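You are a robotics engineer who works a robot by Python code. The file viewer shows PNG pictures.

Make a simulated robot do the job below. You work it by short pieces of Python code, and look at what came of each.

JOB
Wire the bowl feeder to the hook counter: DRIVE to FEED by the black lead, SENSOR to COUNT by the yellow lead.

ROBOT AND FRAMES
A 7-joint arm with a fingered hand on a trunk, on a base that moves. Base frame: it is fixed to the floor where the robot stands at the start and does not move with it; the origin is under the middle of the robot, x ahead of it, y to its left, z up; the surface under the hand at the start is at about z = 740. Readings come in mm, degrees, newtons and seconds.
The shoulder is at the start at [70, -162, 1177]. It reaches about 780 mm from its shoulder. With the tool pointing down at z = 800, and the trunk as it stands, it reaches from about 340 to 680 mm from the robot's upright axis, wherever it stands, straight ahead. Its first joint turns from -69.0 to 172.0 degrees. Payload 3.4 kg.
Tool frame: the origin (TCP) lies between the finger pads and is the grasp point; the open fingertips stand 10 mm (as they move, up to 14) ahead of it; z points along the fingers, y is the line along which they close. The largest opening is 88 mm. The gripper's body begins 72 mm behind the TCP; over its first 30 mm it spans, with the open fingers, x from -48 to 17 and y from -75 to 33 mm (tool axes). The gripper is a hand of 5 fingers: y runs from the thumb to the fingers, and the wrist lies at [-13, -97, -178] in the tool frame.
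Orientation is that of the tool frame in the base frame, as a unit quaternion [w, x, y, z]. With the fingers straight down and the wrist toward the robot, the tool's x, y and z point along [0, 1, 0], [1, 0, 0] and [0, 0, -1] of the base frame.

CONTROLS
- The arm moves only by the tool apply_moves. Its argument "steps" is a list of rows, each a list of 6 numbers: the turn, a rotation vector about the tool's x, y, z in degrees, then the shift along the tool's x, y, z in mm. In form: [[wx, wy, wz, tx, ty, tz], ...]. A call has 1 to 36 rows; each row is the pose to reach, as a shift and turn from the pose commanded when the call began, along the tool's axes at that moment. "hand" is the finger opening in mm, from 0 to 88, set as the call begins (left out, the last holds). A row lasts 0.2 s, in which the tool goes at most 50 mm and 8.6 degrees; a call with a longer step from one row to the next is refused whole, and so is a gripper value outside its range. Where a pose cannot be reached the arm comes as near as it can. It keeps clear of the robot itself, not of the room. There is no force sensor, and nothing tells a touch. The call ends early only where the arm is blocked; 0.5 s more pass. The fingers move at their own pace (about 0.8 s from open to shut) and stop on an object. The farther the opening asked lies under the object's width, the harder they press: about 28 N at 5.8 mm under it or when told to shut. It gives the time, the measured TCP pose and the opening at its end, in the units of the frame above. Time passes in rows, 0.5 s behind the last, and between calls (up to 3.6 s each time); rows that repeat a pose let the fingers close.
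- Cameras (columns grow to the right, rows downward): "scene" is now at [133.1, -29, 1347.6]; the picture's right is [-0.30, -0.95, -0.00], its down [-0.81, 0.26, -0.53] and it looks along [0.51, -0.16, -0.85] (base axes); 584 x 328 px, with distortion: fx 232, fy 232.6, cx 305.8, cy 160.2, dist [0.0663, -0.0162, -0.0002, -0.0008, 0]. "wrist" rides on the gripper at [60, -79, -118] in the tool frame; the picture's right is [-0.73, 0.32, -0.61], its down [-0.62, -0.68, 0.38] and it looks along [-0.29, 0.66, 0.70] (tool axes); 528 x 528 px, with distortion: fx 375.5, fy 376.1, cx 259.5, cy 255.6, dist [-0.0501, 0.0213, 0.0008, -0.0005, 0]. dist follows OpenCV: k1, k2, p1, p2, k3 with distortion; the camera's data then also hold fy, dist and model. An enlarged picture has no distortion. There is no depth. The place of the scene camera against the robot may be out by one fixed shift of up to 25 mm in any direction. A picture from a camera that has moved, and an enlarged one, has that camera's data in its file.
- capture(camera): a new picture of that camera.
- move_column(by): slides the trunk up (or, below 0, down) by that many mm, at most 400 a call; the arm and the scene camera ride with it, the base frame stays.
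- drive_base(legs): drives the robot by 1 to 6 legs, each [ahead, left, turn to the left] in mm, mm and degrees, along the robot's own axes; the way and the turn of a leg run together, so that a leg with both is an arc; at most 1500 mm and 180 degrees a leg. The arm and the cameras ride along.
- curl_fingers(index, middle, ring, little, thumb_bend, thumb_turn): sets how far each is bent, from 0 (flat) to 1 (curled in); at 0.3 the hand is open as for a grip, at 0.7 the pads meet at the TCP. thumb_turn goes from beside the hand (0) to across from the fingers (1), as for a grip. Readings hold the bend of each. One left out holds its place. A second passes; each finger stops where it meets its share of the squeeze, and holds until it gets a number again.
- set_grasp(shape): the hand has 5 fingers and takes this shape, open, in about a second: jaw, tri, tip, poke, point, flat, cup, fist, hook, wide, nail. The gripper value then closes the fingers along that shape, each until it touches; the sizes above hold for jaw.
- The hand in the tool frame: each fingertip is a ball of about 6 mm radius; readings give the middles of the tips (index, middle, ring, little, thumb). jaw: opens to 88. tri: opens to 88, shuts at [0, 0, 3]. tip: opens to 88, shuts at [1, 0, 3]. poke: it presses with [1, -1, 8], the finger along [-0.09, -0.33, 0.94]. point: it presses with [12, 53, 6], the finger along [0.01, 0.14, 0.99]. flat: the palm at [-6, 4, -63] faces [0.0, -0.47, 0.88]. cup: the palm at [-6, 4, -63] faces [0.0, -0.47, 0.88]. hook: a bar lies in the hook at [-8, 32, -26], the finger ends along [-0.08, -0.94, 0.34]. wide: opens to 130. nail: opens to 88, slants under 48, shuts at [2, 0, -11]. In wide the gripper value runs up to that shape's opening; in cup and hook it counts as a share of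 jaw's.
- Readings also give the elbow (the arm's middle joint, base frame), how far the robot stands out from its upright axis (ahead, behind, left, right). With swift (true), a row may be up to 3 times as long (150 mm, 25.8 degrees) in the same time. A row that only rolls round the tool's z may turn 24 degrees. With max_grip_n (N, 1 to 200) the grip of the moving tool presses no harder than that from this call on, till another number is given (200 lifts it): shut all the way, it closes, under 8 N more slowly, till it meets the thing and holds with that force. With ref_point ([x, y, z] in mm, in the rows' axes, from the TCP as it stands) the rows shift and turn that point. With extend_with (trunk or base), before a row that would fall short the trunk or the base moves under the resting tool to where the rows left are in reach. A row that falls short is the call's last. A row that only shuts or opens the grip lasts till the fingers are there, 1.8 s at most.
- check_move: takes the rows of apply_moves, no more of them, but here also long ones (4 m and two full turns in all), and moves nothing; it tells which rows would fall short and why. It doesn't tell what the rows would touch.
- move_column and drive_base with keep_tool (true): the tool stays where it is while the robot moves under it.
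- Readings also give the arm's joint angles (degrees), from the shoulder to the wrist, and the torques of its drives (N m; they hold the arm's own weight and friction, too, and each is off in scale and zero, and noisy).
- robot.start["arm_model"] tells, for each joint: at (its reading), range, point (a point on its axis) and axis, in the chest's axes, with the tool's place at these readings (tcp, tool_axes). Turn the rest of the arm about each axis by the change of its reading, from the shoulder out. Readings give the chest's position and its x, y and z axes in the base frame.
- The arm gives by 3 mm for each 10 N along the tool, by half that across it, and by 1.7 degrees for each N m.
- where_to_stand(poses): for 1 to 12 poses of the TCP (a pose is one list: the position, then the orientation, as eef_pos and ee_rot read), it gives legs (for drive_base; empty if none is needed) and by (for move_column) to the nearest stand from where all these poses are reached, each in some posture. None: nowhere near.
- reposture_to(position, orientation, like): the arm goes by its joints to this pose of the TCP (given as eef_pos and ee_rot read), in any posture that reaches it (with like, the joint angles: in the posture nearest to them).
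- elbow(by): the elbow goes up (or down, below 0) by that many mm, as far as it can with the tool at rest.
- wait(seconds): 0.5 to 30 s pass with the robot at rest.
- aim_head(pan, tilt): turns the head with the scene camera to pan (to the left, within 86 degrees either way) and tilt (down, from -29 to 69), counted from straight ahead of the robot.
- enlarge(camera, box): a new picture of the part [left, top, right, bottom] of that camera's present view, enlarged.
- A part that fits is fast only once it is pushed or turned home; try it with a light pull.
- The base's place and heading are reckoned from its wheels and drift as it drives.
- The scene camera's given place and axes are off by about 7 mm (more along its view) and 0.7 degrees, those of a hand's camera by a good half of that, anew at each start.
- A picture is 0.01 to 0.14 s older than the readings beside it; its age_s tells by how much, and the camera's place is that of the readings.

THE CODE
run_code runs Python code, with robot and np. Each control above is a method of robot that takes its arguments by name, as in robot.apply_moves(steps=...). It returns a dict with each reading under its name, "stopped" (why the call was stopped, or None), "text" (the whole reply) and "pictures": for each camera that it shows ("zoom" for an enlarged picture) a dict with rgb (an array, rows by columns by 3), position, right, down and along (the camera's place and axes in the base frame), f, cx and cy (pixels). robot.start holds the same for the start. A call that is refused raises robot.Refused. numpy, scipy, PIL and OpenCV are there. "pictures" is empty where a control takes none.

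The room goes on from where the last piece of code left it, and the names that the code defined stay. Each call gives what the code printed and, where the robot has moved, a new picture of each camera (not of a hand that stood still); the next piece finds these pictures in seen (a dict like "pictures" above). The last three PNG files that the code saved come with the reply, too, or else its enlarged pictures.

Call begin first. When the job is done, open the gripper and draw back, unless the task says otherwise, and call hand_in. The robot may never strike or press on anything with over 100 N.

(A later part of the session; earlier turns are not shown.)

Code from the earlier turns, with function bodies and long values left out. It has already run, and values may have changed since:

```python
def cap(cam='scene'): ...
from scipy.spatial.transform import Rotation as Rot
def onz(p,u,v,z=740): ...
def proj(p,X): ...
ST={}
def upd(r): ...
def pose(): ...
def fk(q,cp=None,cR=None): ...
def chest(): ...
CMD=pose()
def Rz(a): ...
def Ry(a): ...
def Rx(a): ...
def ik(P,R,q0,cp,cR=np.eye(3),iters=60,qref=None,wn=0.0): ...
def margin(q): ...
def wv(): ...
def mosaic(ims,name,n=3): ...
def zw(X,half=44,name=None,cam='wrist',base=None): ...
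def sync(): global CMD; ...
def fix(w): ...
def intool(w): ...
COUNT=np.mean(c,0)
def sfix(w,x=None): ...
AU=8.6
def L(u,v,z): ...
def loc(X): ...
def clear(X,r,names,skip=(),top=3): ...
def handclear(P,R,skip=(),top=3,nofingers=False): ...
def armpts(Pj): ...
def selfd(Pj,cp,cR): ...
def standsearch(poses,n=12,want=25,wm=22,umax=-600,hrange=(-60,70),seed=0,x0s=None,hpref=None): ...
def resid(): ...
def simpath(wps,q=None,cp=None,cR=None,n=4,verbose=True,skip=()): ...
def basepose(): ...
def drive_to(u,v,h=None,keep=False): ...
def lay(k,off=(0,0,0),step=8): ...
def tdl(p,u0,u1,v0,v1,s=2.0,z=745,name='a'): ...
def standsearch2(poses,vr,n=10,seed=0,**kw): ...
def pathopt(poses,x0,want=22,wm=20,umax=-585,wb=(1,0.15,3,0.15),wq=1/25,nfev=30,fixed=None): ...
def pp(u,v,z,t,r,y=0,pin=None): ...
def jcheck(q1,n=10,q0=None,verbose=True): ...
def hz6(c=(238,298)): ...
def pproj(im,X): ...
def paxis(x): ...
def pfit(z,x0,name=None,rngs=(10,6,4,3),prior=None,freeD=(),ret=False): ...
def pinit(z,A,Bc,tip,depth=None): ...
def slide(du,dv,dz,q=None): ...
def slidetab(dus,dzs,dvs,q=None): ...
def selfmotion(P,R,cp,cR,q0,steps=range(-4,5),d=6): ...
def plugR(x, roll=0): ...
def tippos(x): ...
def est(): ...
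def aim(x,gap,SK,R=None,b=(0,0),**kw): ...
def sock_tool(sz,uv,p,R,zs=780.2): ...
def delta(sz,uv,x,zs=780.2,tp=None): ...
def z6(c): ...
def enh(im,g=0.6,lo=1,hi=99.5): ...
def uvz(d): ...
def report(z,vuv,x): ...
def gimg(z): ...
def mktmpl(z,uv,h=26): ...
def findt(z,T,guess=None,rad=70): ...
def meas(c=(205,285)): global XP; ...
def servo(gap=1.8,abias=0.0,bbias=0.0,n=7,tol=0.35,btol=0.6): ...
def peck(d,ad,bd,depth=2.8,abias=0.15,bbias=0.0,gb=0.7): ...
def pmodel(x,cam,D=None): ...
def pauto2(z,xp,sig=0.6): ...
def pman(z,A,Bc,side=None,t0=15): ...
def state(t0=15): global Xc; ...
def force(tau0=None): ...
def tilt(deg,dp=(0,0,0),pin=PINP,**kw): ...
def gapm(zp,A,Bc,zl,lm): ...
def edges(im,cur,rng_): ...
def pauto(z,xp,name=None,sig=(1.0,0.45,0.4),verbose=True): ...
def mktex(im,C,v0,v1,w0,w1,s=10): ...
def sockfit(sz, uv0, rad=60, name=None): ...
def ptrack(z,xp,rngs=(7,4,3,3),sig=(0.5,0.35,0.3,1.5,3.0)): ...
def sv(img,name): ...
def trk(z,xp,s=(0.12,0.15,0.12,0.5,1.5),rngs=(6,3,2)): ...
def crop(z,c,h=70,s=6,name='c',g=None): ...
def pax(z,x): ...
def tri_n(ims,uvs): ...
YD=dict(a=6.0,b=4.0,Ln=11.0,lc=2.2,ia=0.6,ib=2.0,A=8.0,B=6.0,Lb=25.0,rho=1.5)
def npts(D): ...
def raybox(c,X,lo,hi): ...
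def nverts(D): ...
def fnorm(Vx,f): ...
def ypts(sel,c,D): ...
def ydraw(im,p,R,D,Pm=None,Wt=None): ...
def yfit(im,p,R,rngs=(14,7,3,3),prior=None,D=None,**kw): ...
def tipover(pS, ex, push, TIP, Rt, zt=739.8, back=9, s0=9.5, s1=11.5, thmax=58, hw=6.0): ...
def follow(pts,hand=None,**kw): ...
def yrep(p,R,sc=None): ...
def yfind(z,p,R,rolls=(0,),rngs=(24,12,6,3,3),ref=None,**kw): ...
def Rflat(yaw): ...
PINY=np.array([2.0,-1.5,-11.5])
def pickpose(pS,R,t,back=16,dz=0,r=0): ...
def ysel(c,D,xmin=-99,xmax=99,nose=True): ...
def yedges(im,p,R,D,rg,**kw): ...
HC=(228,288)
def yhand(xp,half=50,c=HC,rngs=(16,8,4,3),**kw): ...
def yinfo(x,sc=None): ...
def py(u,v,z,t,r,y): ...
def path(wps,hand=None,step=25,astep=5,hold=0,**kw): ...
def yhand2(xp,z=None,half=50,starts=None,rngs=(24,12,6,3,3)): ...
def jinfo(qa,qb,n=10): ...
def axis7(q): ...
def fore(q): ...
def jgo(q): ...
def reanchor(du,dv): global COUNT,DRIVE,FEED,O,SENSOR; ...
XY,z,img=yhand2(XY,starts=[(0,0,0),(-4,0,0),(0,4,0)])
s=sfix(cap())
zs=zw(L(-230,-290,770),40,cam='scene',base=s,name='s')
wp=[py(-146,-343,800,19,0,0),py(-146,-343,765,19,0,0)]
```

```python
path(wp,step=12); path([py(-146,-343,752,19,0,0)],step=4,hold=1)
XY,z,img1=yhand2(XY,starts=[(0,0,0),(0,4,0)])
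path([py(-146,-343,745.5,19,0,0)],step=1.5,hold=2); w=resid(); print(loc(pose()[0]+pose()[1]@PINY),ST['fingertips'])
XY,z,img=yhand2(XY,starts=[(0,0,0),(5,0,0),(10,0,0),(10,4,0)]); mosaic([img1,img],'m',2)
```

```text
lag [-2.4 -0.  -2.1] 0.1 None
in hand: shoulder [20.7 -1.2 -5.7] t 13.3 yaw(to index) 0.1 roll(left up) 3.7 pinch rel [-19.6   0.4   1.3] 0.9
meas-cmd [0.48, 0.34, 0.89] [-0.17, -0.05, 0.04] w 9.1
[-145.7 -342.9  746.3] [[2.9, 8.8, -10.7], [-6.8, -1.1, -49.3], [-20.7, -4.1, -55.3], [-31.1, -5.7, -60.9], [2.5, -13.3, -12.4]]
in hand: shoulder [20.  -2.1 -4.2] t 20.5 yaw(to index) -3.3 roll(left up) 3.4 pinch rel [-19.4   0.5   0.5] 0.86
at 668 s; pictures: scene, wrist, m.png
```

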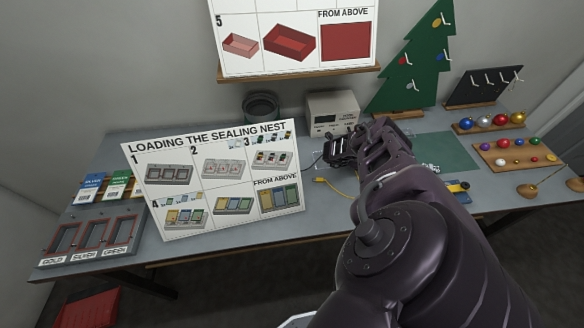

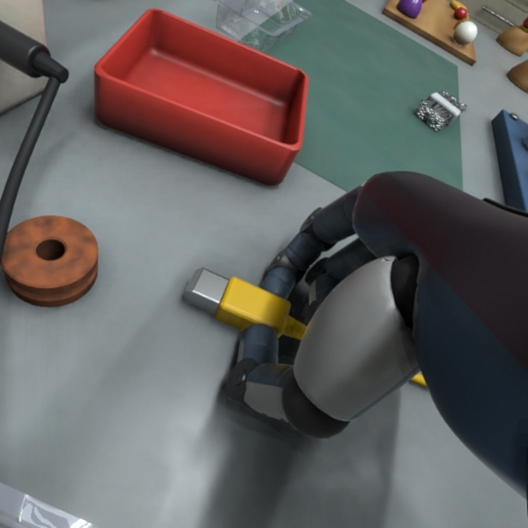

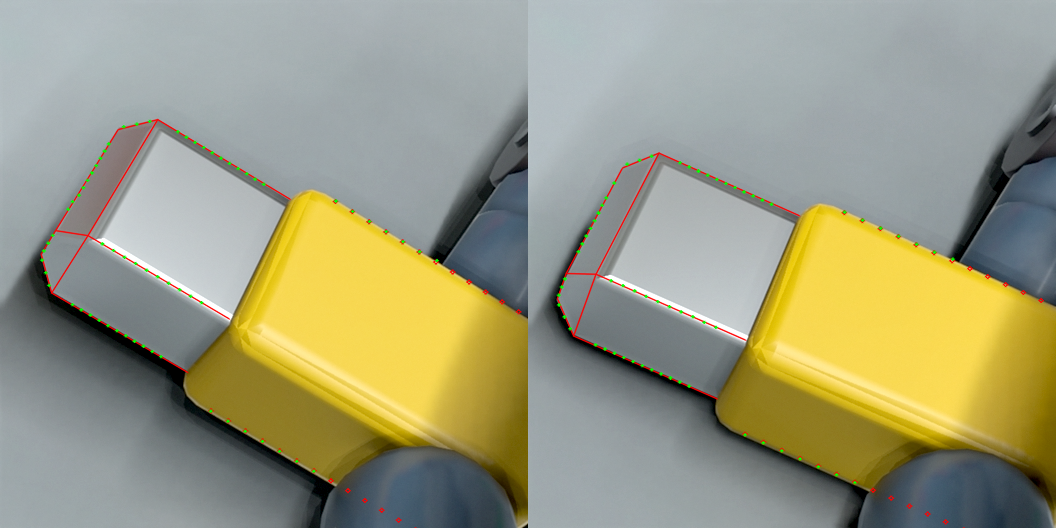

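```python
path([py(-146,-343,760,19,0,0),py(-140,-335,815,20,0,0)],step=10)
psC=[py(-20,-250,780,20,0,0),py(-46,-250,782,20,0,0),py(-52,-315,805,20,0,0),py(-85,-322,815,20,0,0)]
x0s=[np.r_[b[0]/100,b[1]/100,b[2]/30,b[3]/100,np.tile(q_,4)/30] for b,q_ in [((-638,-247,51,1308),[58,41,-125,46,-99,62,-11.]),((-685,-191,52,1230),[71,60,-127,64,-110,65,-8.]),((-700,-150,45,1262),[61,59,-121,60,-122,57,-10.])]]
out=standsearch(psC,x0s=x0s,umax=-595)
for P,R in psC: print(handclear(P,R,top=3))
```

```text
6.7 base [-599.5 -316.8 1324.9] head 70 q [  41.7   51.7 -109.3   51.3 -108.6   61.7    8.4] mg 16 [(22.9, 'poster', 'fore'), (23.0, 'shelf', 'fore')] elb [-167.4 -256.9 1160.7]
6.7 base [-603.3 -306.8 1320.5] head 70 q [  40.5   53.9 -107.    53.4 -110.5   62.     8.5] mg 16 [(22.7, 'shelf', 'fore'), (23.1, 'poster', 'fore')] elb [-166.7 -257.3 1160.8]
7.2 base [-605.4 -255.  1320.9] head 64 q [  38.2   55.2 -102.8   57.  -118.1   62.6    8.5] mg 16 [(22.2, 'shelf', 'fore'), (23.1, 'poster', 'fore')] elb [-165.6 -256.6 1161.4]
[(10.5, 'counter', 'thumb'), (22.0, 'tray', 'little'), (31.4, 'table', 'thumb')]
[(15.1, 'tray', 'ring'), (30.2, 'poster', 'wrist'), (33.4, 'table', 'thumb')]
[(42.2, 'spool', 'index'), (42.5, 'counter', 'thumb'), (46.4, 'tray', 'thumb')]
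[(48.7, 'poster', 'wrist'), (50.1, 'tray', 'thumb'), (52.1, 'spool', 'thumb')]
at 670 s; pictures: scene, wrist
```

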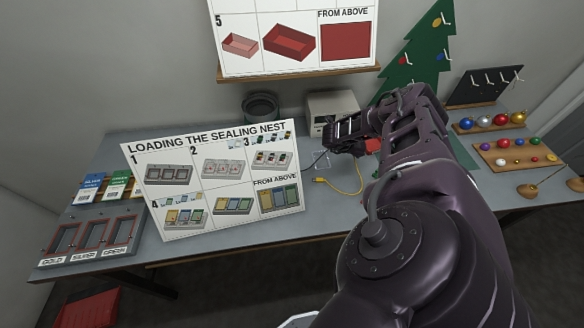

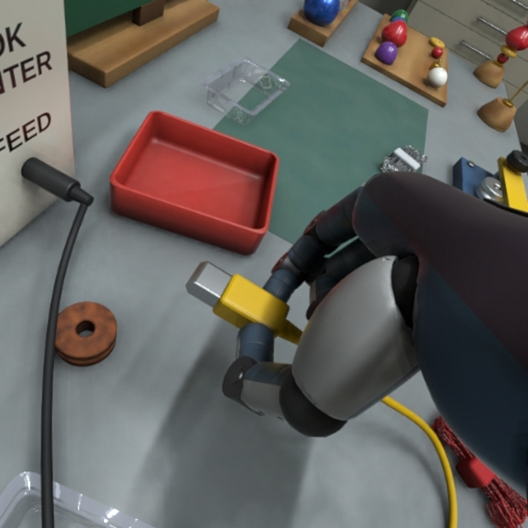

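```python
psC=[py(-20,-250,780,20,-2,0),py(-44,-250,782,20,-2,0)]
for b in [(-610,-255,60,1310),(-625,-220,55,1280),(-650,-200,52,1250),(-680,-160,50,1220),(-640,-150,45,1260)]:
    cp_,cR_=L(b[0],b[1],b[3]),Rz(AU+b[2]); print(b)
    sm=selfmotion(*psC[0],cp_,cR_,[45,55,-108,57,-115,62,5],steps=range(-4,5),d=8)
    for k in sorted(sm):
        q=sm[k]; q2,e=ik(*psC[1],q,cp_,cR_); Pj=fk(q,cp_,cR_)[2]; Pj2=fk(q2,cp_,cR_)[2]
        c1=clear(*armpts(Pj),top=1)[0]; c2=clear(*armpts(Pj2),top=1)[0]
        if min(c1[0],c2[0])>8: print('  ',q.round(),round(min(margin(q),margin(q2))),c1,c2)
```

```text
(-610, -255, 60, 1310)
   [  49.   50. -117.   56. -112.   64.    8.] 15 (18.6, 'poster', 'fore') (9.9, 'poster', 'fore')
   [  45.   51. -109.   56. -117.   66.    6.] 12 (20.3, 'poster', 'fore') (11.7, 'poster', 'fore')
   [  42.   52. -101.   56. -121.   69.    5.] 10 (21.9, 'poster', 'fore') (13.3, 'poster', 'fore')
   [  38.   52.  -93.   56. -125.   71.    3.] 7 (23.3, 'poster', 'fore') (14.8, 'poster', 'fore')
   [  34.   52.  -85.   56. -129.   73.    2.] 5 (24.5, 'poster', 'fore') (16.1, 'poster', 'fore')
   [  30.   52.  -77.   56. -134.   75.   -0.] 3 (25.6, 'poster', 'fore') (17.2, 'poster', 'fore')
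(-625, -220, 55, 1280)
   [  58.   52. -126.   63. -112.   63.    7.] 15 (18.2, 'poster', 'fore') (9.5, 'poster', 'fore')
   [  55.   54. -118.   63. -116.   66.    6.] 12 (20.1, 'poster', 'fore') (11.5, 'poster', 'fore')
   [  51.   55. -110.   63. -120.   69.    4.] 10 (21.8, 'poster', 'fore') (13.2, 'poster', 'fore')
   [  46.   55. -102.   63. -124.   71.    3.] 7 (23.4, 'poster', 'fore') (14.7, 'poster', 'fore')
   [  42.   56.  -94.   63. -128.   74.    1.] 5 (24.8, 'poster', 'fore') (16.1, 'poster', 'fore')
   [  38.   56.  -86.   63. -131.   76.   -1.] 2 (26.1, 'poster', 'fore') (17.3, 'poster', 'fore')
   [  34.   55.  -78.   63. -135.   78.   -3.] 0 (27.3, 'poster', 'fore') (18.3, 'poster', 'fore')
(-650, -200, 52, 1250)
   [  63.   54. -126.   64. -113.   65.    2.] 13 (16.1, 'poster', 'fore') (9.0, 'poster', 'fore')
   [  59.   56. -118.   64. -117.   68.    0.] 10 (18.2, 'poster', 'fore') (10.9, 'poster', 'fore')
   [  55.   57. -110.   64. -121.   71.   -1.] 8 (20.0, 'poster', 'fore') (12.5, 'poster', 'fore')
   [  51.   58. -102.   64. -125.   73.   -3.] 5 (21.7, 'poster', 'fore') (14.0, 'poster', 'fore')
   [  47.   58.  -94.   64. -128.   75.   -5.] 3 (23.2, 'poster', 'fore') (15.2, 'poster', 'fore')
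   [  42.   58.  -86.   63. -132.   77.   -6.] 1 (24.6, 'poster', 'fore') (16.3, 'poster', 'fore')
   [  38.   58.  -78.   63. -135.   79.   -8.] 0 (25.8, 'poster', 'fore') (16.7, 'poster', 'fore')
(-680, -160, 50, 1220)
   [  59.   61. -110.   63. -121.   69.   -9.] 9 (14.0, 'poster', 'fore') (8.3, 'poster', 'fore')
   [  54.   62. -102.   63. -125.   72.  -10.] 7 (15.6, 'poster', 'fore') (9.6, 'poster', 'fore')
   [  50.   62.  -94.   63. -128.   74.  -12.] 5 (17.0, 'poster', 'fore') (10.6, 'poster', 'fore')
   [  45.   62.  -86.   63. -131.   76.  -14.] 3 (18.2, 'poster', 'fore') (11.6, 'poster', 'fore')
   [  40.   62.  -78.   63. -135.   78.  -15.] 1 (19.2, 'poster', 'fore') (12.4, 'poster', 'fore')
(-640, -150, 45, 1260)
   [  59.   53. -120.   64. -121.   66.   -0.] 12 (15.7, 'poster', 'fore') (9.0, 'poster', 'fore')
   [  55.   54. -112.   64. -125.   69.   -2.] 9 (17.4, 'poster', 'fore') (10.6, 'poster', 'fore')
   [  51.   55. -104.   64. -129.   71.   -4.] 7 (18.9, 'poster', 'fore') (11.9, 'poster', 'fore')
   [  47.   55.  -96.   64. -132.   74.   -6.] 4 (20.3, 'poster', 'fore') (13.1, 'poster', 'fore')
   [  42.   55.  -88.   64. -136.   76.   -8.] 2 (21.5, 'poster', 'fore') (14.0, 'poster', 'fore')
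   [  38.   55.  -80.   64. -140.   78.  -10.] 0 (22.5, 'poster', 'fore') (14.8, 'poster', 'fore')
at 670 s; pictures: none, as the robot has not moved
```

```python
XY,z,img=yhand2(XY,starts=[(0,0,0),(0,5,0),(-3,3,0)]); sv(img,'p'); print(ST['fingertips'])
psC=[py(-19,-250,780,19,-2,0),py(-42,-250,781,19,-2,0),py(-46,-315,800,19,-2,0)]
x0s=[np.r_[b[0]/100,b[1]/100,b[2]/30,b[3]/100,np.tile(q_,3)/30] for b,q_ in [((-600,-317,70,1325),[42,52,-109,51,-109,62,8.]),((-600,-250,75,1325),[32,60,-109,51,-109,62,8.]),((-595,-100,60,1330),[32,65,-109,55,-109,45,0.])]]
out=standsearch(psC,x0s=x0s,umax=-595,hrange=(-60,85))
```

```text
in hand: shoulder [19.3  3.2  1.4] t 13.7 yaw(to index) 1.5 roll(left up) 5.5 pinch rel [-19.9   5.    8. ] 0.84
[[2.9, 8.8, -10.7], [-6.8, -1.1, -49.3], [-20.7, -4.1, -55.3], [-31.1, -5.7, -60.9], [3.0, -13.6, -10.9]]
7.0 base [-615.  -392.7 1256.6] head 85 q [  51.9   66.3 -121.3   59.4  -93.3   62.6    5.8] mg 15 [(21.5, 'poster', 'fore'), (22.8, 'shelf', 'fore')] elb [-168.8 -254.9 1155.3]
7.1 base [-615.  -392.6 1257.8] head 85 q [  51.2   66.2 -120.3   59.   -93.5   62.8    5.7] mg 15 [(21.5, 'poster', 'fore'), (23.0, 'shelf', 'fore')] elb [-169.2 -255.4 1155. ]
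8.9 base [-600.5 -201.4 1320.4] head 60 q [  33.9   56.5  -96.3   59.4 -124.6   64.9    5.8] mg 15 [(20.7, 'shelf', 'fore'), (21.4, 'poster', 'fore')] elb [-164.9 -250.9 1158.4]
at 670 s; pictures: p.png
```

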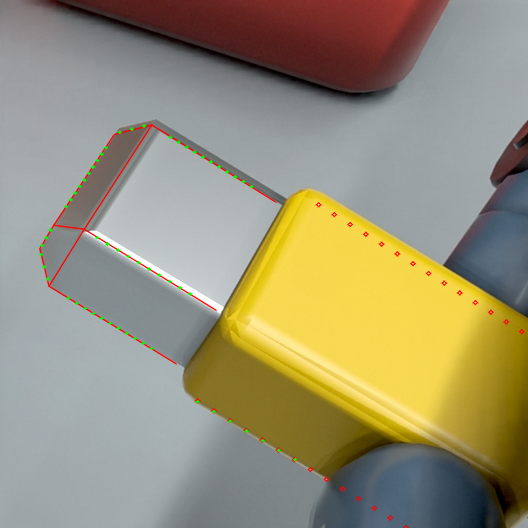

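```python
def yhand2(xp,z=None,half=50,starts=None,rngs=(20,10,5,3,3),c=None,xmax=99,back=None,quiet=False):
    if z is None: z=zw(c or HC,half,base={'rgb':np.zeros((528,528,3))})
    zi=intool(z); best=None; back=back or BACK[0]
    pr=lambda p,R: (R.T@(PINY-p)-np.array([-back,0.4,1.0]))/np.array([1.5,0.25,0.25])
    for dt,dy,dr in starts or [(0,0,0),(-5,0,0),(5,0,0),(0,5,0),(0,-5,0)]:
        R=xp[1]@Rz(-dy)@Ry(dt)@Rx(dr); o=yfit(zi,PINY+R@np.array([back,-0.4,-1.0]),R,rngs=rngs,xmin=-12,xmax=xmax,prior=pr)
        sel,Pm,Nm,Wt=yedges(zi,o[0],o[1],YD,1.5,xmin=-12,xmax=xmax); isb=np.array([a[0]=='b' for a in sel])
        sc=0.5*Wt[isb].mean()+0.5*(Wt[~isb].mean() if (~isb).any() else 0)
        if best is None or sc>best[2]: best=(o[0],o[1],sc,o[3])
    if not quiet: yinfo(best[:2],best[2])
    return (best[0],best[1]),z,best[3]
BACK=[19.4]
XY,z,img=yhand2(XY,z); sv(img,'p')
```

```text
in hand: shoulder [20.6 -0.4 -4.6] t 16.6 yaw(to index) 2.5 roll(left up) 4.2 pinch rel [-19.8   0.3   1.3] 1.0
at 670 s; pictures: p.png
```

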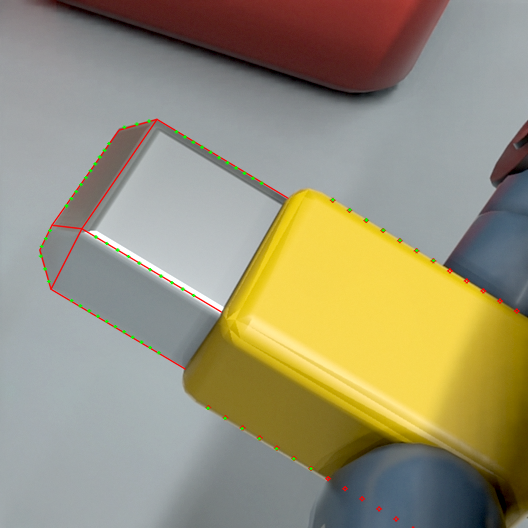

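```python
def simbase(steps,q=None,n=5,verbose=True):
    # steps: list of (base(u,v,h,cz), (P,R)); both interpolate
    q=np.array(ST['joint angles']) if q is None else q; b0=np.r_[basepose(),ST['chest position'][2]]; P0,R0=CMD
    for b,PR in steps:
        b=b0 if b is None else np.array(b,float); P,R=(P0,R0) if PR is None else PR
        dv=Rot.from_matrix(R0.T@R).as_rotvec(); worst=(1e9,); mg=1e9; em=0
        for s in np.linspace(0,1,n+1)[1:]:
            bs=b0+(b-b0)*s; cp_,cR_=L(bs[0],bs[1],bs[3]),Rz(AU+bs[2]); Ps=P0+(P-P0)*s; Rs=R0@Rot.from_rotvec(dv*s).as_matrix()
            q,e=ik(Ps,Rs,q,cp_,cR_); Pj=fk(q,cp_,cR_)[2]; em=max(em,e); mg=min(mg,margin(q)); worst=min(worst,clear(*armpts(Pj),top=1)[0])
        if verbose: print(b.round(),loc(P+R@PINY).round(),'e',round(em,3),'mg',round(mg),q.round(),worst,clear(*armpts(Pj),top=2),handclear(P,R,top=1,nofingers=True)[0],'self',round(selfd(Pj,cp_,cR_)))
        b0,P0,R0=b,P,R
    return q
for bf in [(-612,-350,76,1285),(-604,-310,70,1315)]:
    q=simbase([(None,py(-105,-325,815,18,0,0)),((-720,-200,55,1256),None),(None,py(-55,-322,808,17.5,-2,0)),(bf[:3]+(1256,),None),(bf,None),(None,py(-47,-300,795,17.5,-3,0)),(None,py(-44,-250,783,17.5,-3,0)),(None,py(-19,-250,780,17.5,-3,0))]); print()
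```

```text
[-787. -107.   45. 1256.] [-105. -325.  815.] e 0.0 mg 21 [  43.   65.  -88.   50. -125.   59.  -29.] (49.2, 'poster', 'fore') [(49.2, 'poster', 'fore'), (96.6, 'shelf', 'fore')] (49.1, 'poster', 'wrist') self 155
[-720. -200.   55. 1256.] [-105. -325.  815.] e 0.0 mg 12 [  37.   76.  -90.   79. -127.   69.   -3.] (49.2, 'poster', 'fore') [(49.2, 'poster', 'fore'), (93.5, 'shelf', 'fore')] (49.1, 'poster', 'wrist') self 160
[-720. -200.   55. 1256.] [ -55. -322.  808.] e 0.0 mg 12 [  40.   68.  -89.   60. -124.   67.  -16.] (49.2, 'poster', 'fore') [(57.2, 'poster', 'fore'), (61.8, 'shelf', 'fore')] (44.3, 'spool', 'thumb') self 156
[-612. -350.   76. 1256.] [ -55. -322.  808.] e 0.0 mg 8 [  31.   80.  -90.   89. -117.   73.   17.] (22.7, 'shelf', 'fore') [(22.7, 'shelf', 'fore'), (28.2, 'big', 'fore')] (44.3, 'spool', 'thumb') self 159
[-612. -350.   76. 1285.] [ -55. -322.  808.] e 0.0 mg 9 [  29.   75.  -91.   82. -117.   70.   16.] (23.0, 'shelf', 'fore') [(24.6, 'shelf', 'fore'), (30.5, 'big', 'fore')] (44.3, 'spool', 'thumb') self 156
[-612. -350.   76. 1285.] [ -47. -300.  795.] e 0.0 mg 10 [  31.   70.  -91.   74. -115.   71.   12.] (24.4, 'shelf', 'fore') [(24.9, 'shelf', 'fore'), (32.0, 'big', 'fore')] (33.0, 'spool', 'index') self 153
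[-612. -350.   76. 1285.] [ -44. -250.  783.] e 0.0 mg 6 [  35.   62.  -89.   63. -114.   75.    8.] (17.7, 'poster', 'fore') [(17.7, 'poster', 'fore'), (33.0, 'shelf', 'fore')] (18.4, 'tray', 'ring') self 147
[-612. -350.   76. 1285.] [ -19. -250.  780.] e 0.0 mg 6 [  35.   59.  -89.   54. -113.   73.    1.] (20.1, 'poster', 'fore') [(24.7, 'shelf', 'fore'), (27.7, 'poster', 'fore')] (9.5, 'counter', 'thumb') self 145

[-787. -107.   45. 1256.] [-105. -325.  815.] e 0.0 mg 21 [  43.   65.  -88.   50. -125.   59.  -29.] (49.2, 'poster', 'fore') [(49.2, 'poster', 'fore'), (96.6, 'shelf', 'fore')] (49.1, 'poster', 'wrist') self 155
[-720. -200.   55. 1256.] [-105. -325.  815.] e 0.0 mg 12 [  37.   76.  -90.   79. -127.   69.   -3.] (49.2, 'poster', 'fore') [(49.2, 'poster', 'fore'), (93.5, 'shelf', 'fore')] (49.1, 'poster', 'wrist') self 160
[-720. -200.   55. 1256.] [ -55. -322.  808.] e 0.0 mg 12 [  40.   68.  -89.   60. -124.   67.  -16.] (49.2, 'poster', 'fore') [(57.2, 'poster', 'fore'), (61.8, 'shelf', 'fore')] (44.3, 'spool', 'thumb') self 156
[-604. -310.   70. 1256.] [ -55. -322.  808.] e 0.0 mg 6 [  32.   79.  -91.   92. -122.   75.   17.] (20.9, 'shelf', 'fore') [(20.9, 'shelf', 'fore'), (26.0, 'big', 'fore')] (44.3, 'spool', 'thumb') self 159
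[-604. -310.   70. 1315.] [ -55. -322.  808.] e 0.0 mg 8 [  28.   69.  -92.   78. -122.   68.   16.] (21.3, 'shelf', 'fore') [(24.9, 'shelf', 'fore'), (30.9, 'big', 'fore')] (44.3, 'spool', 'thumb') self 151
[-604. -310.   70. 1315.] [ -47. -300.  795.] e 0.0 mg 11 [  30.   64.  -92.   70. -120.   70.   12.] (24.8, 'shelf', 'fore') [(25.7, 'shelf', 'fore'), (32.8, 'big', 'fore')] (33.0, 'spool', 'index') self 147
[-604. -310.   70. 1315.] [ -44. -250.  783.] e 0.0 mg 8 [  34.   56.  -91.   60. -119.   73.    7.] (15.2, 'poster', 'fore') [(15.2, 'poster', 'fore'), (33.2, 'shelf', 'fore')] (18.4, 'tray', 'ring') self 139
[-604. -310.   70. 1315.] [ -19. -250.  780.] e 0.0 mg 9 [  34.   53.  -90.   50. -117.   70.    0.] (17.5, 'poster', 'fore') [(24.1, 'poster', 'fore'), (24.9, 'shelf', 'fore')] (9.5, 'counter', 'thumb') self 136
at 670 s; pictures: none, as the robot has not moved
```

```python
def status():
    cp_,cR_=chest(); q=np.array(ST['joint angles']); p_,R_,Pj,_,_=fk(q,cp_,cR_); p,R=pose()
    print('base',np.round(basepose(),1),cp_[2],'pinch',loc(p+R@PINY),'q',q.round(),'mg',round(margin(q)),clear(*armpts(Pj+(p-p_)*0.7),top=2),handclear(p,R,top=2,nofingers=True),'w',ST['gripper_width'])
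def turn_to(h,keep=False):
    upd(robot.drive_base(legs=[[0,0,float(h-basepose()[2])]],keep_tool=keep)); sync()
path([py(-105,-325,815,18,0,0)],step=12); status()
drive_to(-730,-200,keep=True); status()
turn_to(62,True); status()
```

```text
base [-786.9 -106.7   45.3] 1256.1 pinch [-103.7 -325.   814. ] q [  43.   66.  -88.   51. -125.   60.  -29.] mg 21 [(49.0, 'poster', 'fore'), (96.6, 'shelf', 'fore')] [(49.6, 'poster', 'wrist'), (50.6, 'tray', 'thumb')] w 8.6
base [-729.1 -199.    45.2] tcp [-102.2 -326.   803.6] [45.2, 65.3, -87.7, 74.0, -132.4, 76.7, -10.6]
base [-729.1 -199.    45.2] 1256.2 pinch [-103.9 -324.5  815.1] q [  45.   65.  -88.   74. -132.   77.  -11.] mg 4 [(48.0, 'poster', 'fore'), (96.0, 'shelf', 'fore')] [(48.1, 'poster', 'wrist'), (51.2, 'tray', 'thumb')] w 8.7
base [-729.1 -199.3   62.1] 1255.2 pinch [-104.  -324.2  815.3] q [  30.   82.  -90.   78. -122.   62.   -1.] mg 20 [(47.9, 'poster', 'fore'), (91.9, 'shelf', 'fore')] [(48.2, 'poster', 'wrist'), (51.2, 'tray', 'thumb')] w 8.6
at 677 s; pictures: scene, wrist
```

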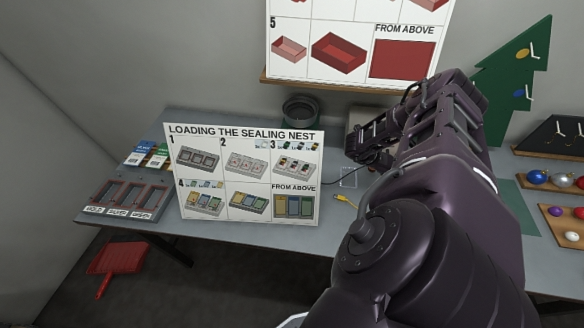

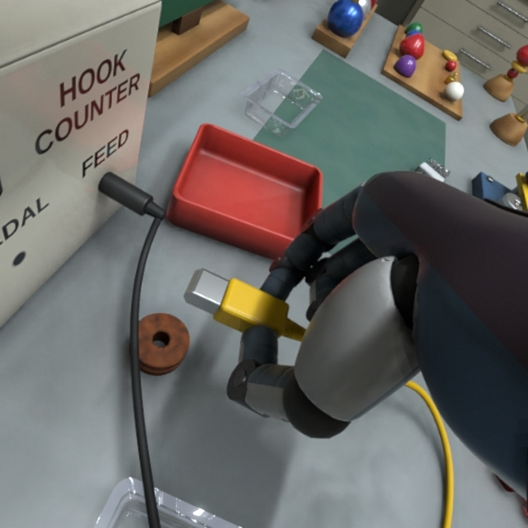

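```python
cp,cR=chest(); sm=selfmotion(*pose(),cp,cR,ST['joint angles'],steps=range(-5,6),d=8)
for k in sorted(sm): q=sm[k]; Pj=fk(q,cp,cR)[2]; print(q.round(),loc(Pj[3]).round(),clear(*armpts(Pj),top=2))
w=fix(wv()); print('PEDAL',loc(onz(w,19,258,780.2)),'FEED',loc(onz(w,105,183,780.2)),'spool',loc(onz(w,161,339,755)))
```

```text
[  63.   80. -130.   77. -117.   56.    2.] [-263. -300. 1204.] [(48.4, 'poster', 'fore'), (89.3, 'shelf', 'fore')]
[  56.   81. -122.   77. -118.   57.    1.] [-265. -305. 1201.] [(48.4, 'poster', 'fore'), (89.7, 'shelf', 'fore')]
[  50.   81. -114.   77. -119.   58.    1.] [-267. -310. 1199.] [(48.4, 'poster', 'fore'), (90.1, 'shelf', 'fore')]
[  43.   81. -106.   77. -120.   59.   -0.] [-268. -314. 1196.] [(48.4, 'poster', 'fore'), (90.5, 'shelf', 'fore')]
[  37.   82.  -98.   77. -121.   60.   -1.] [-270. -318. 1194.] [(48.4, 'poster', 'fore'), (90.9, 'shelf', 'fore')]
[  30.   82.  -90.   77. -122.   61.   -1.] [-272. -321. 1192.] [(48.4, 'poster', 'fore'), (91.3, 'shelf', 'fore')]
[  23.   82.  -82.   77. -123.   62.   -2.] [-274. -325. 1190.] [(48.4, 'poster', 'fore'), (91.7, 'shelf', 'fore')]
[  17.   81.  -74.   77. -124.   63.   -3.] [-276. -328. 1187.] [(48.4, 'poster', 'fore'), (92.1, 'shelf', 'fore')]
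[  10.   81.  -66.   77. -125.   64.   -4.] [-278. -332. 1184.] [(48.4, 'poster', 'fore'), (92.6, 'shelf', 'fore')]
[   4.   81.  -58.   77. -126.   65.   -5.] [-281. -335. 1181.] [(48.4, 'poster', 'fore'), (93.1, 'shelf', 'fore')]
[  -3.   80.  -50.   77. -127.   67.   -6.] [-283. -339. 1178.] [(48.4, 'poster', 'fore'), (93.5, 'shelf', 'fore')]
PEDAL [  -1.4 -314.   780.2] FEED [  -3.4 -373.   780.2] spool [ -69.2 -322.7  755. ]
at 677 s; pictures: none, as the robot has not moved
```

```python
upd(robot.elbow(by=8)); sync(); status()
path([py(-60,-322,808,17.5,-2,0)],step=10); status()
simbase([((-729,-199,76,1255),None),((-670,-275,76,1255),None),((-612,-350,76,1255),None),((-612,-350,76,1285),None),(None,py(-47,-300,795,17.5,-3,0)),(None,py(-44,-250,783,17.5,-3,0)),(None,py(-19,-250,780,17.5,-3,0))]);
```

```text
base [-728.4 -199.    62.1] 1258.3 pinch [-104.  -324.3  815.3] q [  35.   82.  -96.   78. -122.   60.   -0.] mg 20 [(48.1, 'poster', 'fore'), (91.3, 'shelf', 'fore')] [(48.3, 'poster', 'wrist'), (51.3, 'tray', 'thumb')] w 8.7
base [-728.  -198.7   62.1] 1258.3 pinch [ -61.1 -321.1  808.9] q [  40.   75. -100.   60. -114.   59.  -13.] mg 22 [(52.1, 'poster', 'fore'), (63.0, 'shelf', 'fore')] [(45.3, 'spool', 'thumb'), (47.1, 'tray', 'thumb')] w 8.8
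[-729. -199.   76. 1255.] [ -60. -322.  808.] e 0.0 mg 26 [  22.   81. -105.   57.  -95.   41.  -12.] (41.4, 'poster', 'fore') [(41.4, 'poster', 'fore'), (60.8, 'shelf', 'fore')] (44.3, 'spool', 'thumb') self 157
[-670. -275.   76. 1255.] [ -60. -322.  808.] e 0.0 mg 24 [  31.   84. -102.   79. -112.   57.    8.] (44.5, 'shelf', 'fore') [(44.5, 'shelf', 'fore'), (53.6, 'big', 'fore')] (44.3, 'spool', 'thumb') self 160
[-612. -350.   76. 1255.] [ -60. -322.  808.] e 0.0 mg 9 [  37.   80.  -98.   90. -116.   72.   18.] (25.2, 'shelf', 'fore') [(25.2, 'shelf', 'fore'), (30.2, 'big', 'fore')] (44.3, 'spool', 'thumb') self 160
[-612. -350.   76. 1285.] [ -60. -322.  808.] e 0.0 mg 10 [  35.   75.  -99.   83. -116.   68.   18.] (25.5, 'shelf', 'fore') [(27.0, 'shelf', 'fore'), (32.4, 'big', 'fore')] (44.3, 'spool', 'thumb') self 157
[-612. -350.   76. 1285.] [ -47. -300.  795.] e 0.0 mg 11 [  36.   70.  -98.   74. -113.   70.   13.] (24.1, 'shelf', 'fore') [(24.1, 'shelf', 'fore'), (31.0, 'big', 'fore')] (33.0, 'spool', 'index') self 154
[-612. -350.   76. 1285.] [ -44. -250.  783.] e 0.0 mg 8 [  39.   62.  -97.   63. -111.   73.    8.] (16.3, 'poster', 'fore') [(16.3, 'poster', 'fore'), (31.6, 'shelf', 'fore')] (18.4, 'tray', 'ring') self 149
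[-612. -350.   76. 1285.] [ -19. -250.  780.] e 0.0 mg 9 [  39.   59.  -96.   54. -109.   71.    1.] (18.8, 'poster', 'fore') [(23.2, 'shelf', 'fore'), (26.4, 'poster', 'fore')] (9.5, 'counter', 'thumb') self 146
at 679 s; pictures: scene, wrist
```

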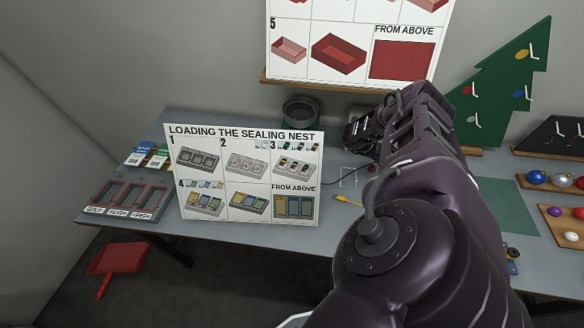

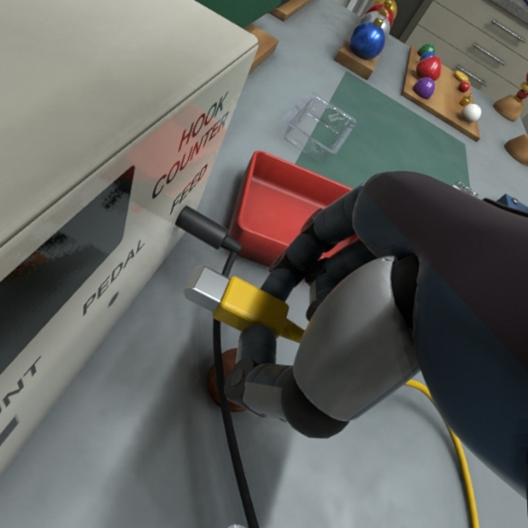

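```python
turn_to(76,True); status()
drive_to(-665,-285,keep=True); status()
upd(robot.elbow(by=10)); sync(); status()
upd(robot.move_column(by=28,keep_tool=True)); sync(); status()
simbase([((-615,-345,76,1285),None),(None,py(-47,-300,795,17.5,-3,0)),(None,py(-44,-250,783,17.5,-3,0)),(None,py(-19,-250,780,17.5,-3,0))]);
```

```text
base [-727.8 -198.7   76.4] 1258.3 pinch [ -57.5 -317.6  808.7] q [  21.   82. -103.   58.  -96.   41.  -11.] mg 40 [(38.1, 'poster', 'fore'), (58.9, 'shelf', 'fore')] [(45.9, 'spool', 'thumb'), (46.9, 'tray', 'thumb')] w 8.8
base [-665.7 -283.1   76.4] tcp [ -58.8 -318.4  797.1] [29.6, 83.7, -98.0, 79.9, -113.3, 59.4, 8.4]
base [-665.7 -283.1   76.4] 1256.8 pinch [ -60.3 -316.5  808.6] q [  30.   84.  -98.   80. -113.   59.    8.] mg 22 [(43.8, 'shelf', 'fore'), (50.7, 'poster', 'fore')] [(45.3, 'tray', 'thumb'), (45.8, 'spool', 'thumb')] w 8.7
base [-666.  -283.5   76.4] 1255.7 pinch [ -60.  -316.3  808.6] q [  54.   83. -126.   80. -110.   56.   10.] mg 21 [(42.5, 'shelf', 'fore'), (50.1, 'poster', 'fore')] [(45.3, 'tray', 'thumb'), (45.8, 'spool', 'thumb')] w 8.7
base [-666.6 -284.3   76.4] 1285.5 pinch [ -59.4 -315.4  807.7] q [  51.   76. -130.   73. -106.   50.   11.] mg 17 [(43.2, 'shelf', 'fore'), (46.5, 'poster', 'fore')] [(44.5, 'tray', 'thumb'), (44.9, 'spool', 'thumb')] w 8.9
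[-615. -345.   76. 1285.] [ -59. -315.  808.] e 0.0 mg 17 [  57.   72. -129.   82. -109.   61.   20.] (26.5, 'shelf', 'fore') [(26.5, 'shelf', 'fore'), (31.9, 'big', 'fore')] (44.5, 'tray', 'thumb') self 161
[-615. -345.   76. 1285.] [ -47. -300.  795.] e 0.0 mg 18 [  55.   67. -128.   74. -104.   60.   16.] (23.2, 'shelf', 'fore') [(23.2, 'shelf', 'fore'), (29.7, 'big', 'fore')] (33.0, 'spool', 'index') self 159
[-615. -345.   76. 1285.] [ -44. -250.  783.] e 0.0 mg 18 [  54.   59. -125.   63.  -98.   63.   11.] (8.8, 'poster', 'fore') [(8.8, 'poster', 'fore'), (30.1, 'shelf', 'fore')] (18.4, 'tray', 'ring') self 154
[-615. -345.   76. 1285.] [ -19. -250.  780.] e 0.0 mg 18 [  52.   57. -124.   54.  -94.   62.    3.] (10.7, 'poster', 'fore') [(19.1, 'poster', 'fore'), (21.3, 'shelf', 'fore')] (9.5, 'counter', 'thumb') self 150
at 687 s; pictures: scene, wrist
```

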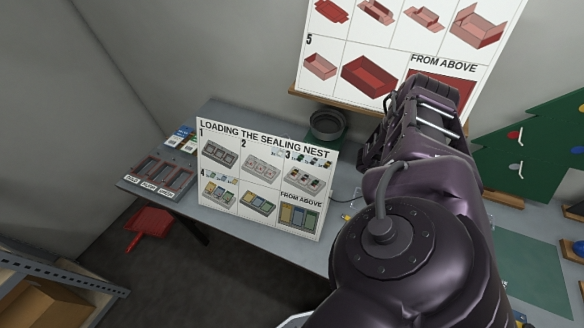

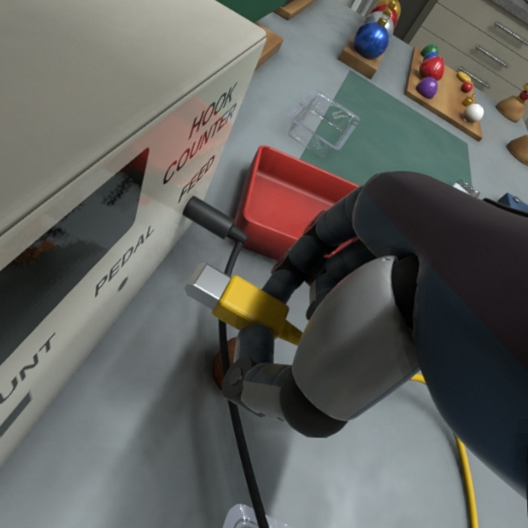

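```python
for bf in [(-607,-385,76.4,1285),(-600,-400,76.4,1300),(-607,-385,76.4,1260),(-600,-410,80,1285)]:
    print(bf); q=simbase([(bf,None)],verbose=True); 
    q=simbase([(bf,None),(None,py(-47,-300,795,17.5,-3,0))],verbose=False)
    for PR in (py(-42,-250,783,17.5,-3,0),py(-19,-250,780,17.5,-3,0)):
        cp_,cR_=L(bf[0],bf[1],bf[3]),Rz(AU+bf[2]); q,e=ik(*PR,q,cp_,cR_); Pj=fk(q,cp_,cR_)[2]; print('    ',q.round(),round(margin(q)),clear(*armpts(Pj),top=2))
```

```text
(-607, -385, 76.4, 1285)
[-607. -385.   76. 1285.] [ -59. -315.  808.] e 0.0 mg 17 [  59.   68. -127.   81. -107.   64.   20.] (25.0, 'shelf', 'fore') [(25.0, 'shelf', 'fore'), (30.0, 'big', 'fore')] (44.5, 'tray', 'thumb') self 161
     [  55.   55. -124.   58.  -95.   66.    9.] 15 [(12.9, 'poster', 'fore'), (31.1, 'shelf', 'fore')]
     [  53.   53. -123.   49.  -92.   65.    1.] 16 [(21.7, 'poster', 'fore'), (24.3, 'shelf', 'fore')]
(-600, -400, 76.4, 1300)
[-600. -400.   76. 1300.] [ -59. -315.  808.] e 0.0 mg 17 [  57.   64. -127.   77. -104.   64.   20.] (25.0, 'shelf', 'fore') [(25.0, 'shelf', 'fore'), (30.1, 'big', 'fore')] (44.5, 'tray', 'thumb') self 158
     [  53.   50. -123.   52.  -93.   66.    7.] 15 [(11.9, 'poster', 'fore'), (34.8, 'shelf', 'fore')]
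     [  50.   47. -121.   41.  -89.   65.   -2.] 16 [(19.9, 'poster', 'fore'), (29.7, 'shelf', 'fore')]
(-607, -385, 76.4, 1260)
[-607. -385.   76. 1260.] [ -59. -315.  808.] e 0.0 mg 12 [  62.   73. -127.   86. -109.   69.   20.] (22.8, 'shelf', 'fore') [(22.8, 'shelf', 'fore'), (27.4, 'big', 'fore')] (44.5, 'tray', 'thumb') self 163
     [  60.   59. -124.   66.  -98.   70.   11.] 11 [(16.9, 'poster', 'fore'), (25.7, 'shelf', 'fore')]
     [  58.   58. -123.   58.  -96.   68.    5.] 13 [(17.7, 'shelf', 'fore'), (27.1, 'big', 'fore')]
(-600, -410, 80, 1285)
[-600. -410.   80. 1285.] [ -59. -315.  808.] e 0.0 mg 17 [  58.   69. -127.   80. -104.   64.   21.] (24.0, 'shelf', 'fore') [(24.0, 'shelf', 'fore'), (28.8, 'big', 'fore')] (44.5, 'tray', 'thumb') self 161
     [  54.   55. -124.   57.  -92.   66.    8.] 15 [(13.2, 'poster', 'fore'), (31.4, 'shelf', 'fore')]
     [  52.   53. -122.   47.  -89.   65.    1.] 16 [(22.0, 'poster', 'fore'), (24.9, 'shelf', 'fore')]
at 687 s; pictures: none, as the robot has not moved
```

```python
drive_to(-608,-385,keep=True); status()
upd(robot.move_column(by=-9,keep_tool=True)); sync(); status()
w=wv(); zp=zw(L(0,-312,780),44,base=w); sv(enh(zp['rgb'],0.8),'s')
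XY,z,img=yhand2(XY); sv(img,'p')
```

```text
base [-605.4 -382.1   76.3] tcp [ -55.3 -316.6  797. ] [58.2, 69.4, -125.7, 81.9, -107.8, 65.8, 20.7]
base [-605.4 -382.1   76.3] 1284.8 pinch [ -56.8 -314.7  808.5] q [  58.   69. -126.   82. -108.   66.   21.] mg 15 [(22.4, 'shelf', 'fore'), (27.2, 'big', 'fore')] [(45.6, 'spool', 'thumb'), (46.0, 'tray', 'thumb')] w 9.0
base [-604.4 -383.5   76.4] 1276.2 pinch [ -57.  -314.3  808.9] q [  60.   71. -125.   84. -109.   67.   21.] mg 14 [(21.1, 'shelf', 'fore'), (25.8, 'big', 'fore')] [(46.0, 'spool', 'thumb'), (46.1, 'tray', 'thumb')] w 9.1
in hand: shoulder [19.8 -3.2 -4.9] t 16.5 yaw(to index) -4.6 roll(left up) 10.6 pinch rel [-19.    0.    1.3] 0.88
at 691 s; pictures: scene, wrist, s.png, p.png
```

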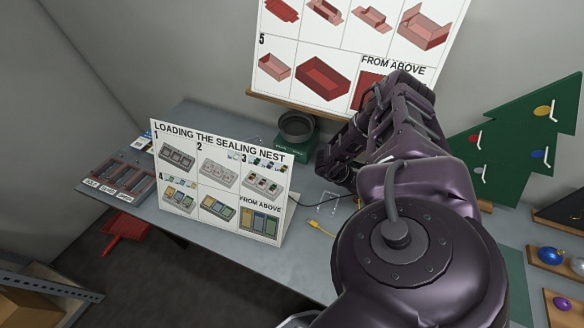

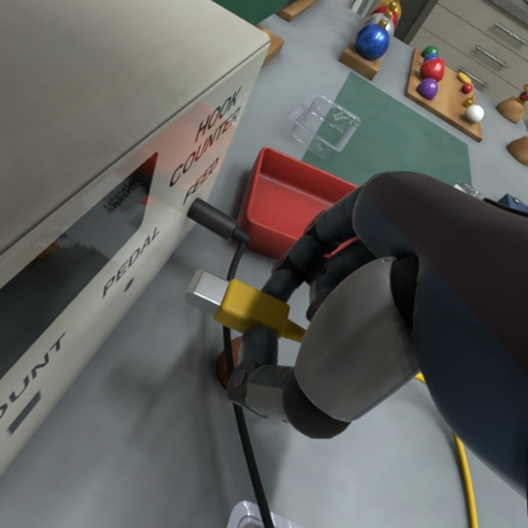

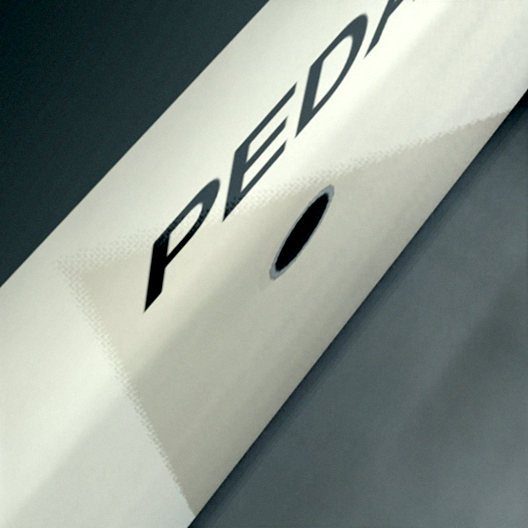

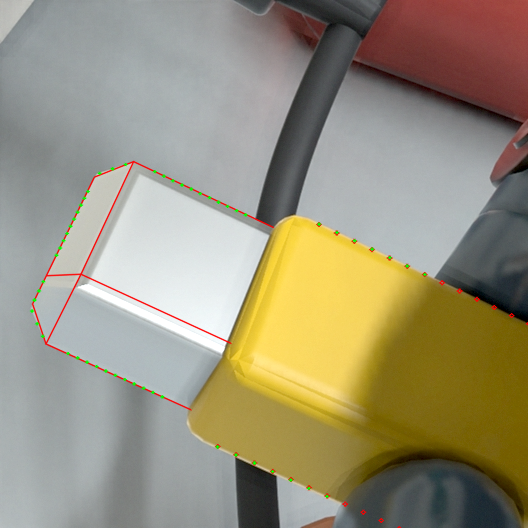

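```python
ROLL=[3.0]
def yhand2(xp,z=None,half=50,starts=None,rngs=(20,10,5,3,3),c=None,xmax=99,back=None,quiet=False,rsig=1.5):
    if z is None: z=zw(c or HC,half,base={'rgb':np.zeros((528,528,3))})
    zi=intool(z); best=None; back=back or BACK[0]
    rollof=lambda R: -np.degrees(np.arctan2(-R[1,2],-R[1,1]))
    pr=lambda p,R: np.r_[(R.T@(PINY-p)-np.array([-back,0.4,1.0]))/np.array([1.5,0.25,0.25]),(rollof(R)-ROLL[0])/rsig]
    for dt,dy,dr in starts or [(0,0,0),(-5,0,0),(5,0,0),(0,5,0),(0,-5,0)]:
        R=xp[1]@Rx(ROLL[0]-rollof(xp[1]))@Rz(-dy)@Ry(dt)@Rx(dr); o=yfit(zi,PINY+R@np.array([back,-0.4,-1.0]),R,rngs=rngs,xmin=-12,xmax=xmax,prior=pr)
        sel,Pm,Nm,Wt=yedges(zi,o[0],o[1],YD,1.5,xmin=-12,xmax=xmax); isb=np.array([a[0]=='b' for a in sel]); isr=np.array([len(a)==4 for a in sel]); isn=~isb&~isr
        sc=0.4*Wt[isb].mean()+0.4*(Wt[isn].mean() if isn.any() else 0)+0.2*(Wt[isr].mean() if isr.any() else 0)
        if best is None or sc>best[2]: best=(o[0],o[1],sc,o[3])
    if not quiet: yinfo(best[:2],best[2])
    return (best[0],best[1]),z,best[3]
XY,z,img=yhand2(XY,z); sv(img,'p')
c,ax,_=sockfit(zp,(302,232),70); print('PEDAL',loc(onz(fix(zp),*c,780.2)))
print('COUNT',loc(onz(fix(w),24,414,780.2)))
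```

```text
in hand: shoulder [19.6 -2.9 -4.3] t 17.6 yaw(to index) -3.9 roll(left up) 5.0 pinch rel [-19.    0.1   1.5] 0.98
PEDAL [  -0.3 -314.2  780.2]
COUNT [   1.1 -254.   780.2]
at 691 s; pictures: p.png
```

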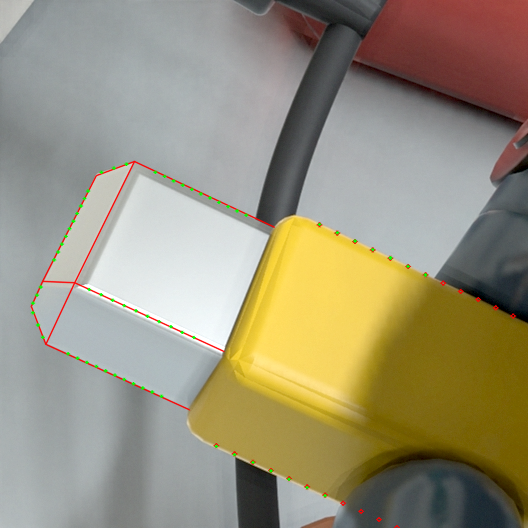

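```python
reanchor(2.0,-3.4); ROLL[0]=4.5; BACK[0]=19.2
wp=[py(-48,-295,798,18.5,-2,-1),py(-43,-265,788,18.5,-2.5,-2),py(-42.5,-250.4,780.5,18.5,-2.5,-2)]
simpath(wp)
path(wp[:2],step=8); status()
```

```text
[534.8  91.6 786.5] e 0.0 mg 14 [  57.6   66.3 -124.4   75.7 -104.5   66.2   18.2] (21.2, 'shelf', 'fore') self 159
[535.3 121.9 776.5] e 0.0 mg 13 [  56.5   60.3 -122.8   66.3  -99.4   67.5   13.8] (21.4, 'shelf', 'fore') self 156
[533.6 136.4 769. ] e 0.0 mg 13 [  55.4   57.  -121.9   61.3  -97.4   67.7   11.7] (15.0, 'poster', 'fore') self 153
lag [-0.8 -3.   0.6] 0.3 None
base [-606.4 -379.8   76.4] 1276.3 pinch [ -44.3 -267.9  788.6] q [  57.   61. -122.   68. -101.   68.   15.] mg 13 [(23.7, 'shelf', 'fore'), (25.5, 'poster', 'fore')] [(23.7, 'tray', 'ring'), (33.7, 'counter', 'thumb')] w 9.0
at 694 s; pictures: scene, wrist
```

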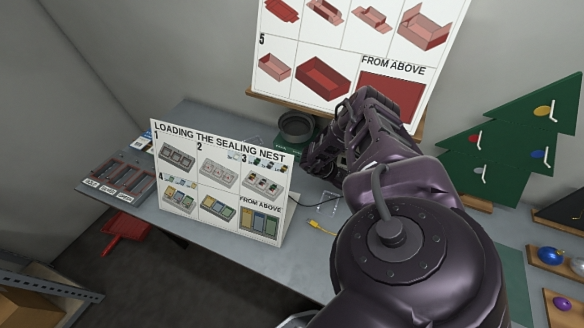

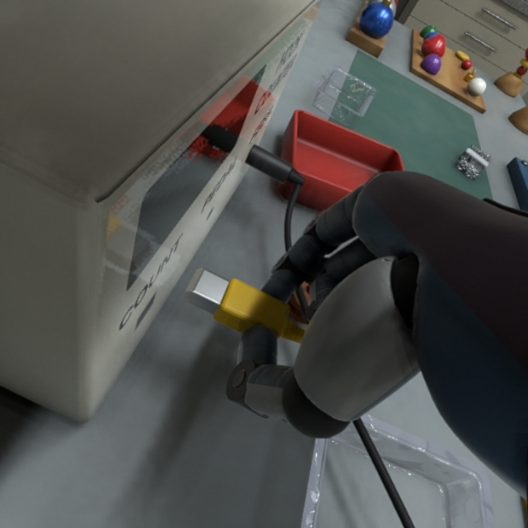

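```python
s=sfix(cap()); zw(L(-150,-160,990),27,cam='scene',base=s,name='s'); print(proj(s,L(-162,-134,1005)))
w=wv(); zc=zw(COUNT,44,base=w); crop(zc,(264,264),150,3,'c'); print(ST['joint torques'])
```

```text
[[293.8 154.8]]
[7.65, 5.66, 3.03, -1.7, -0.1, 0.58, -0.09]
at 694 s; pictures: s.png, c.png
```

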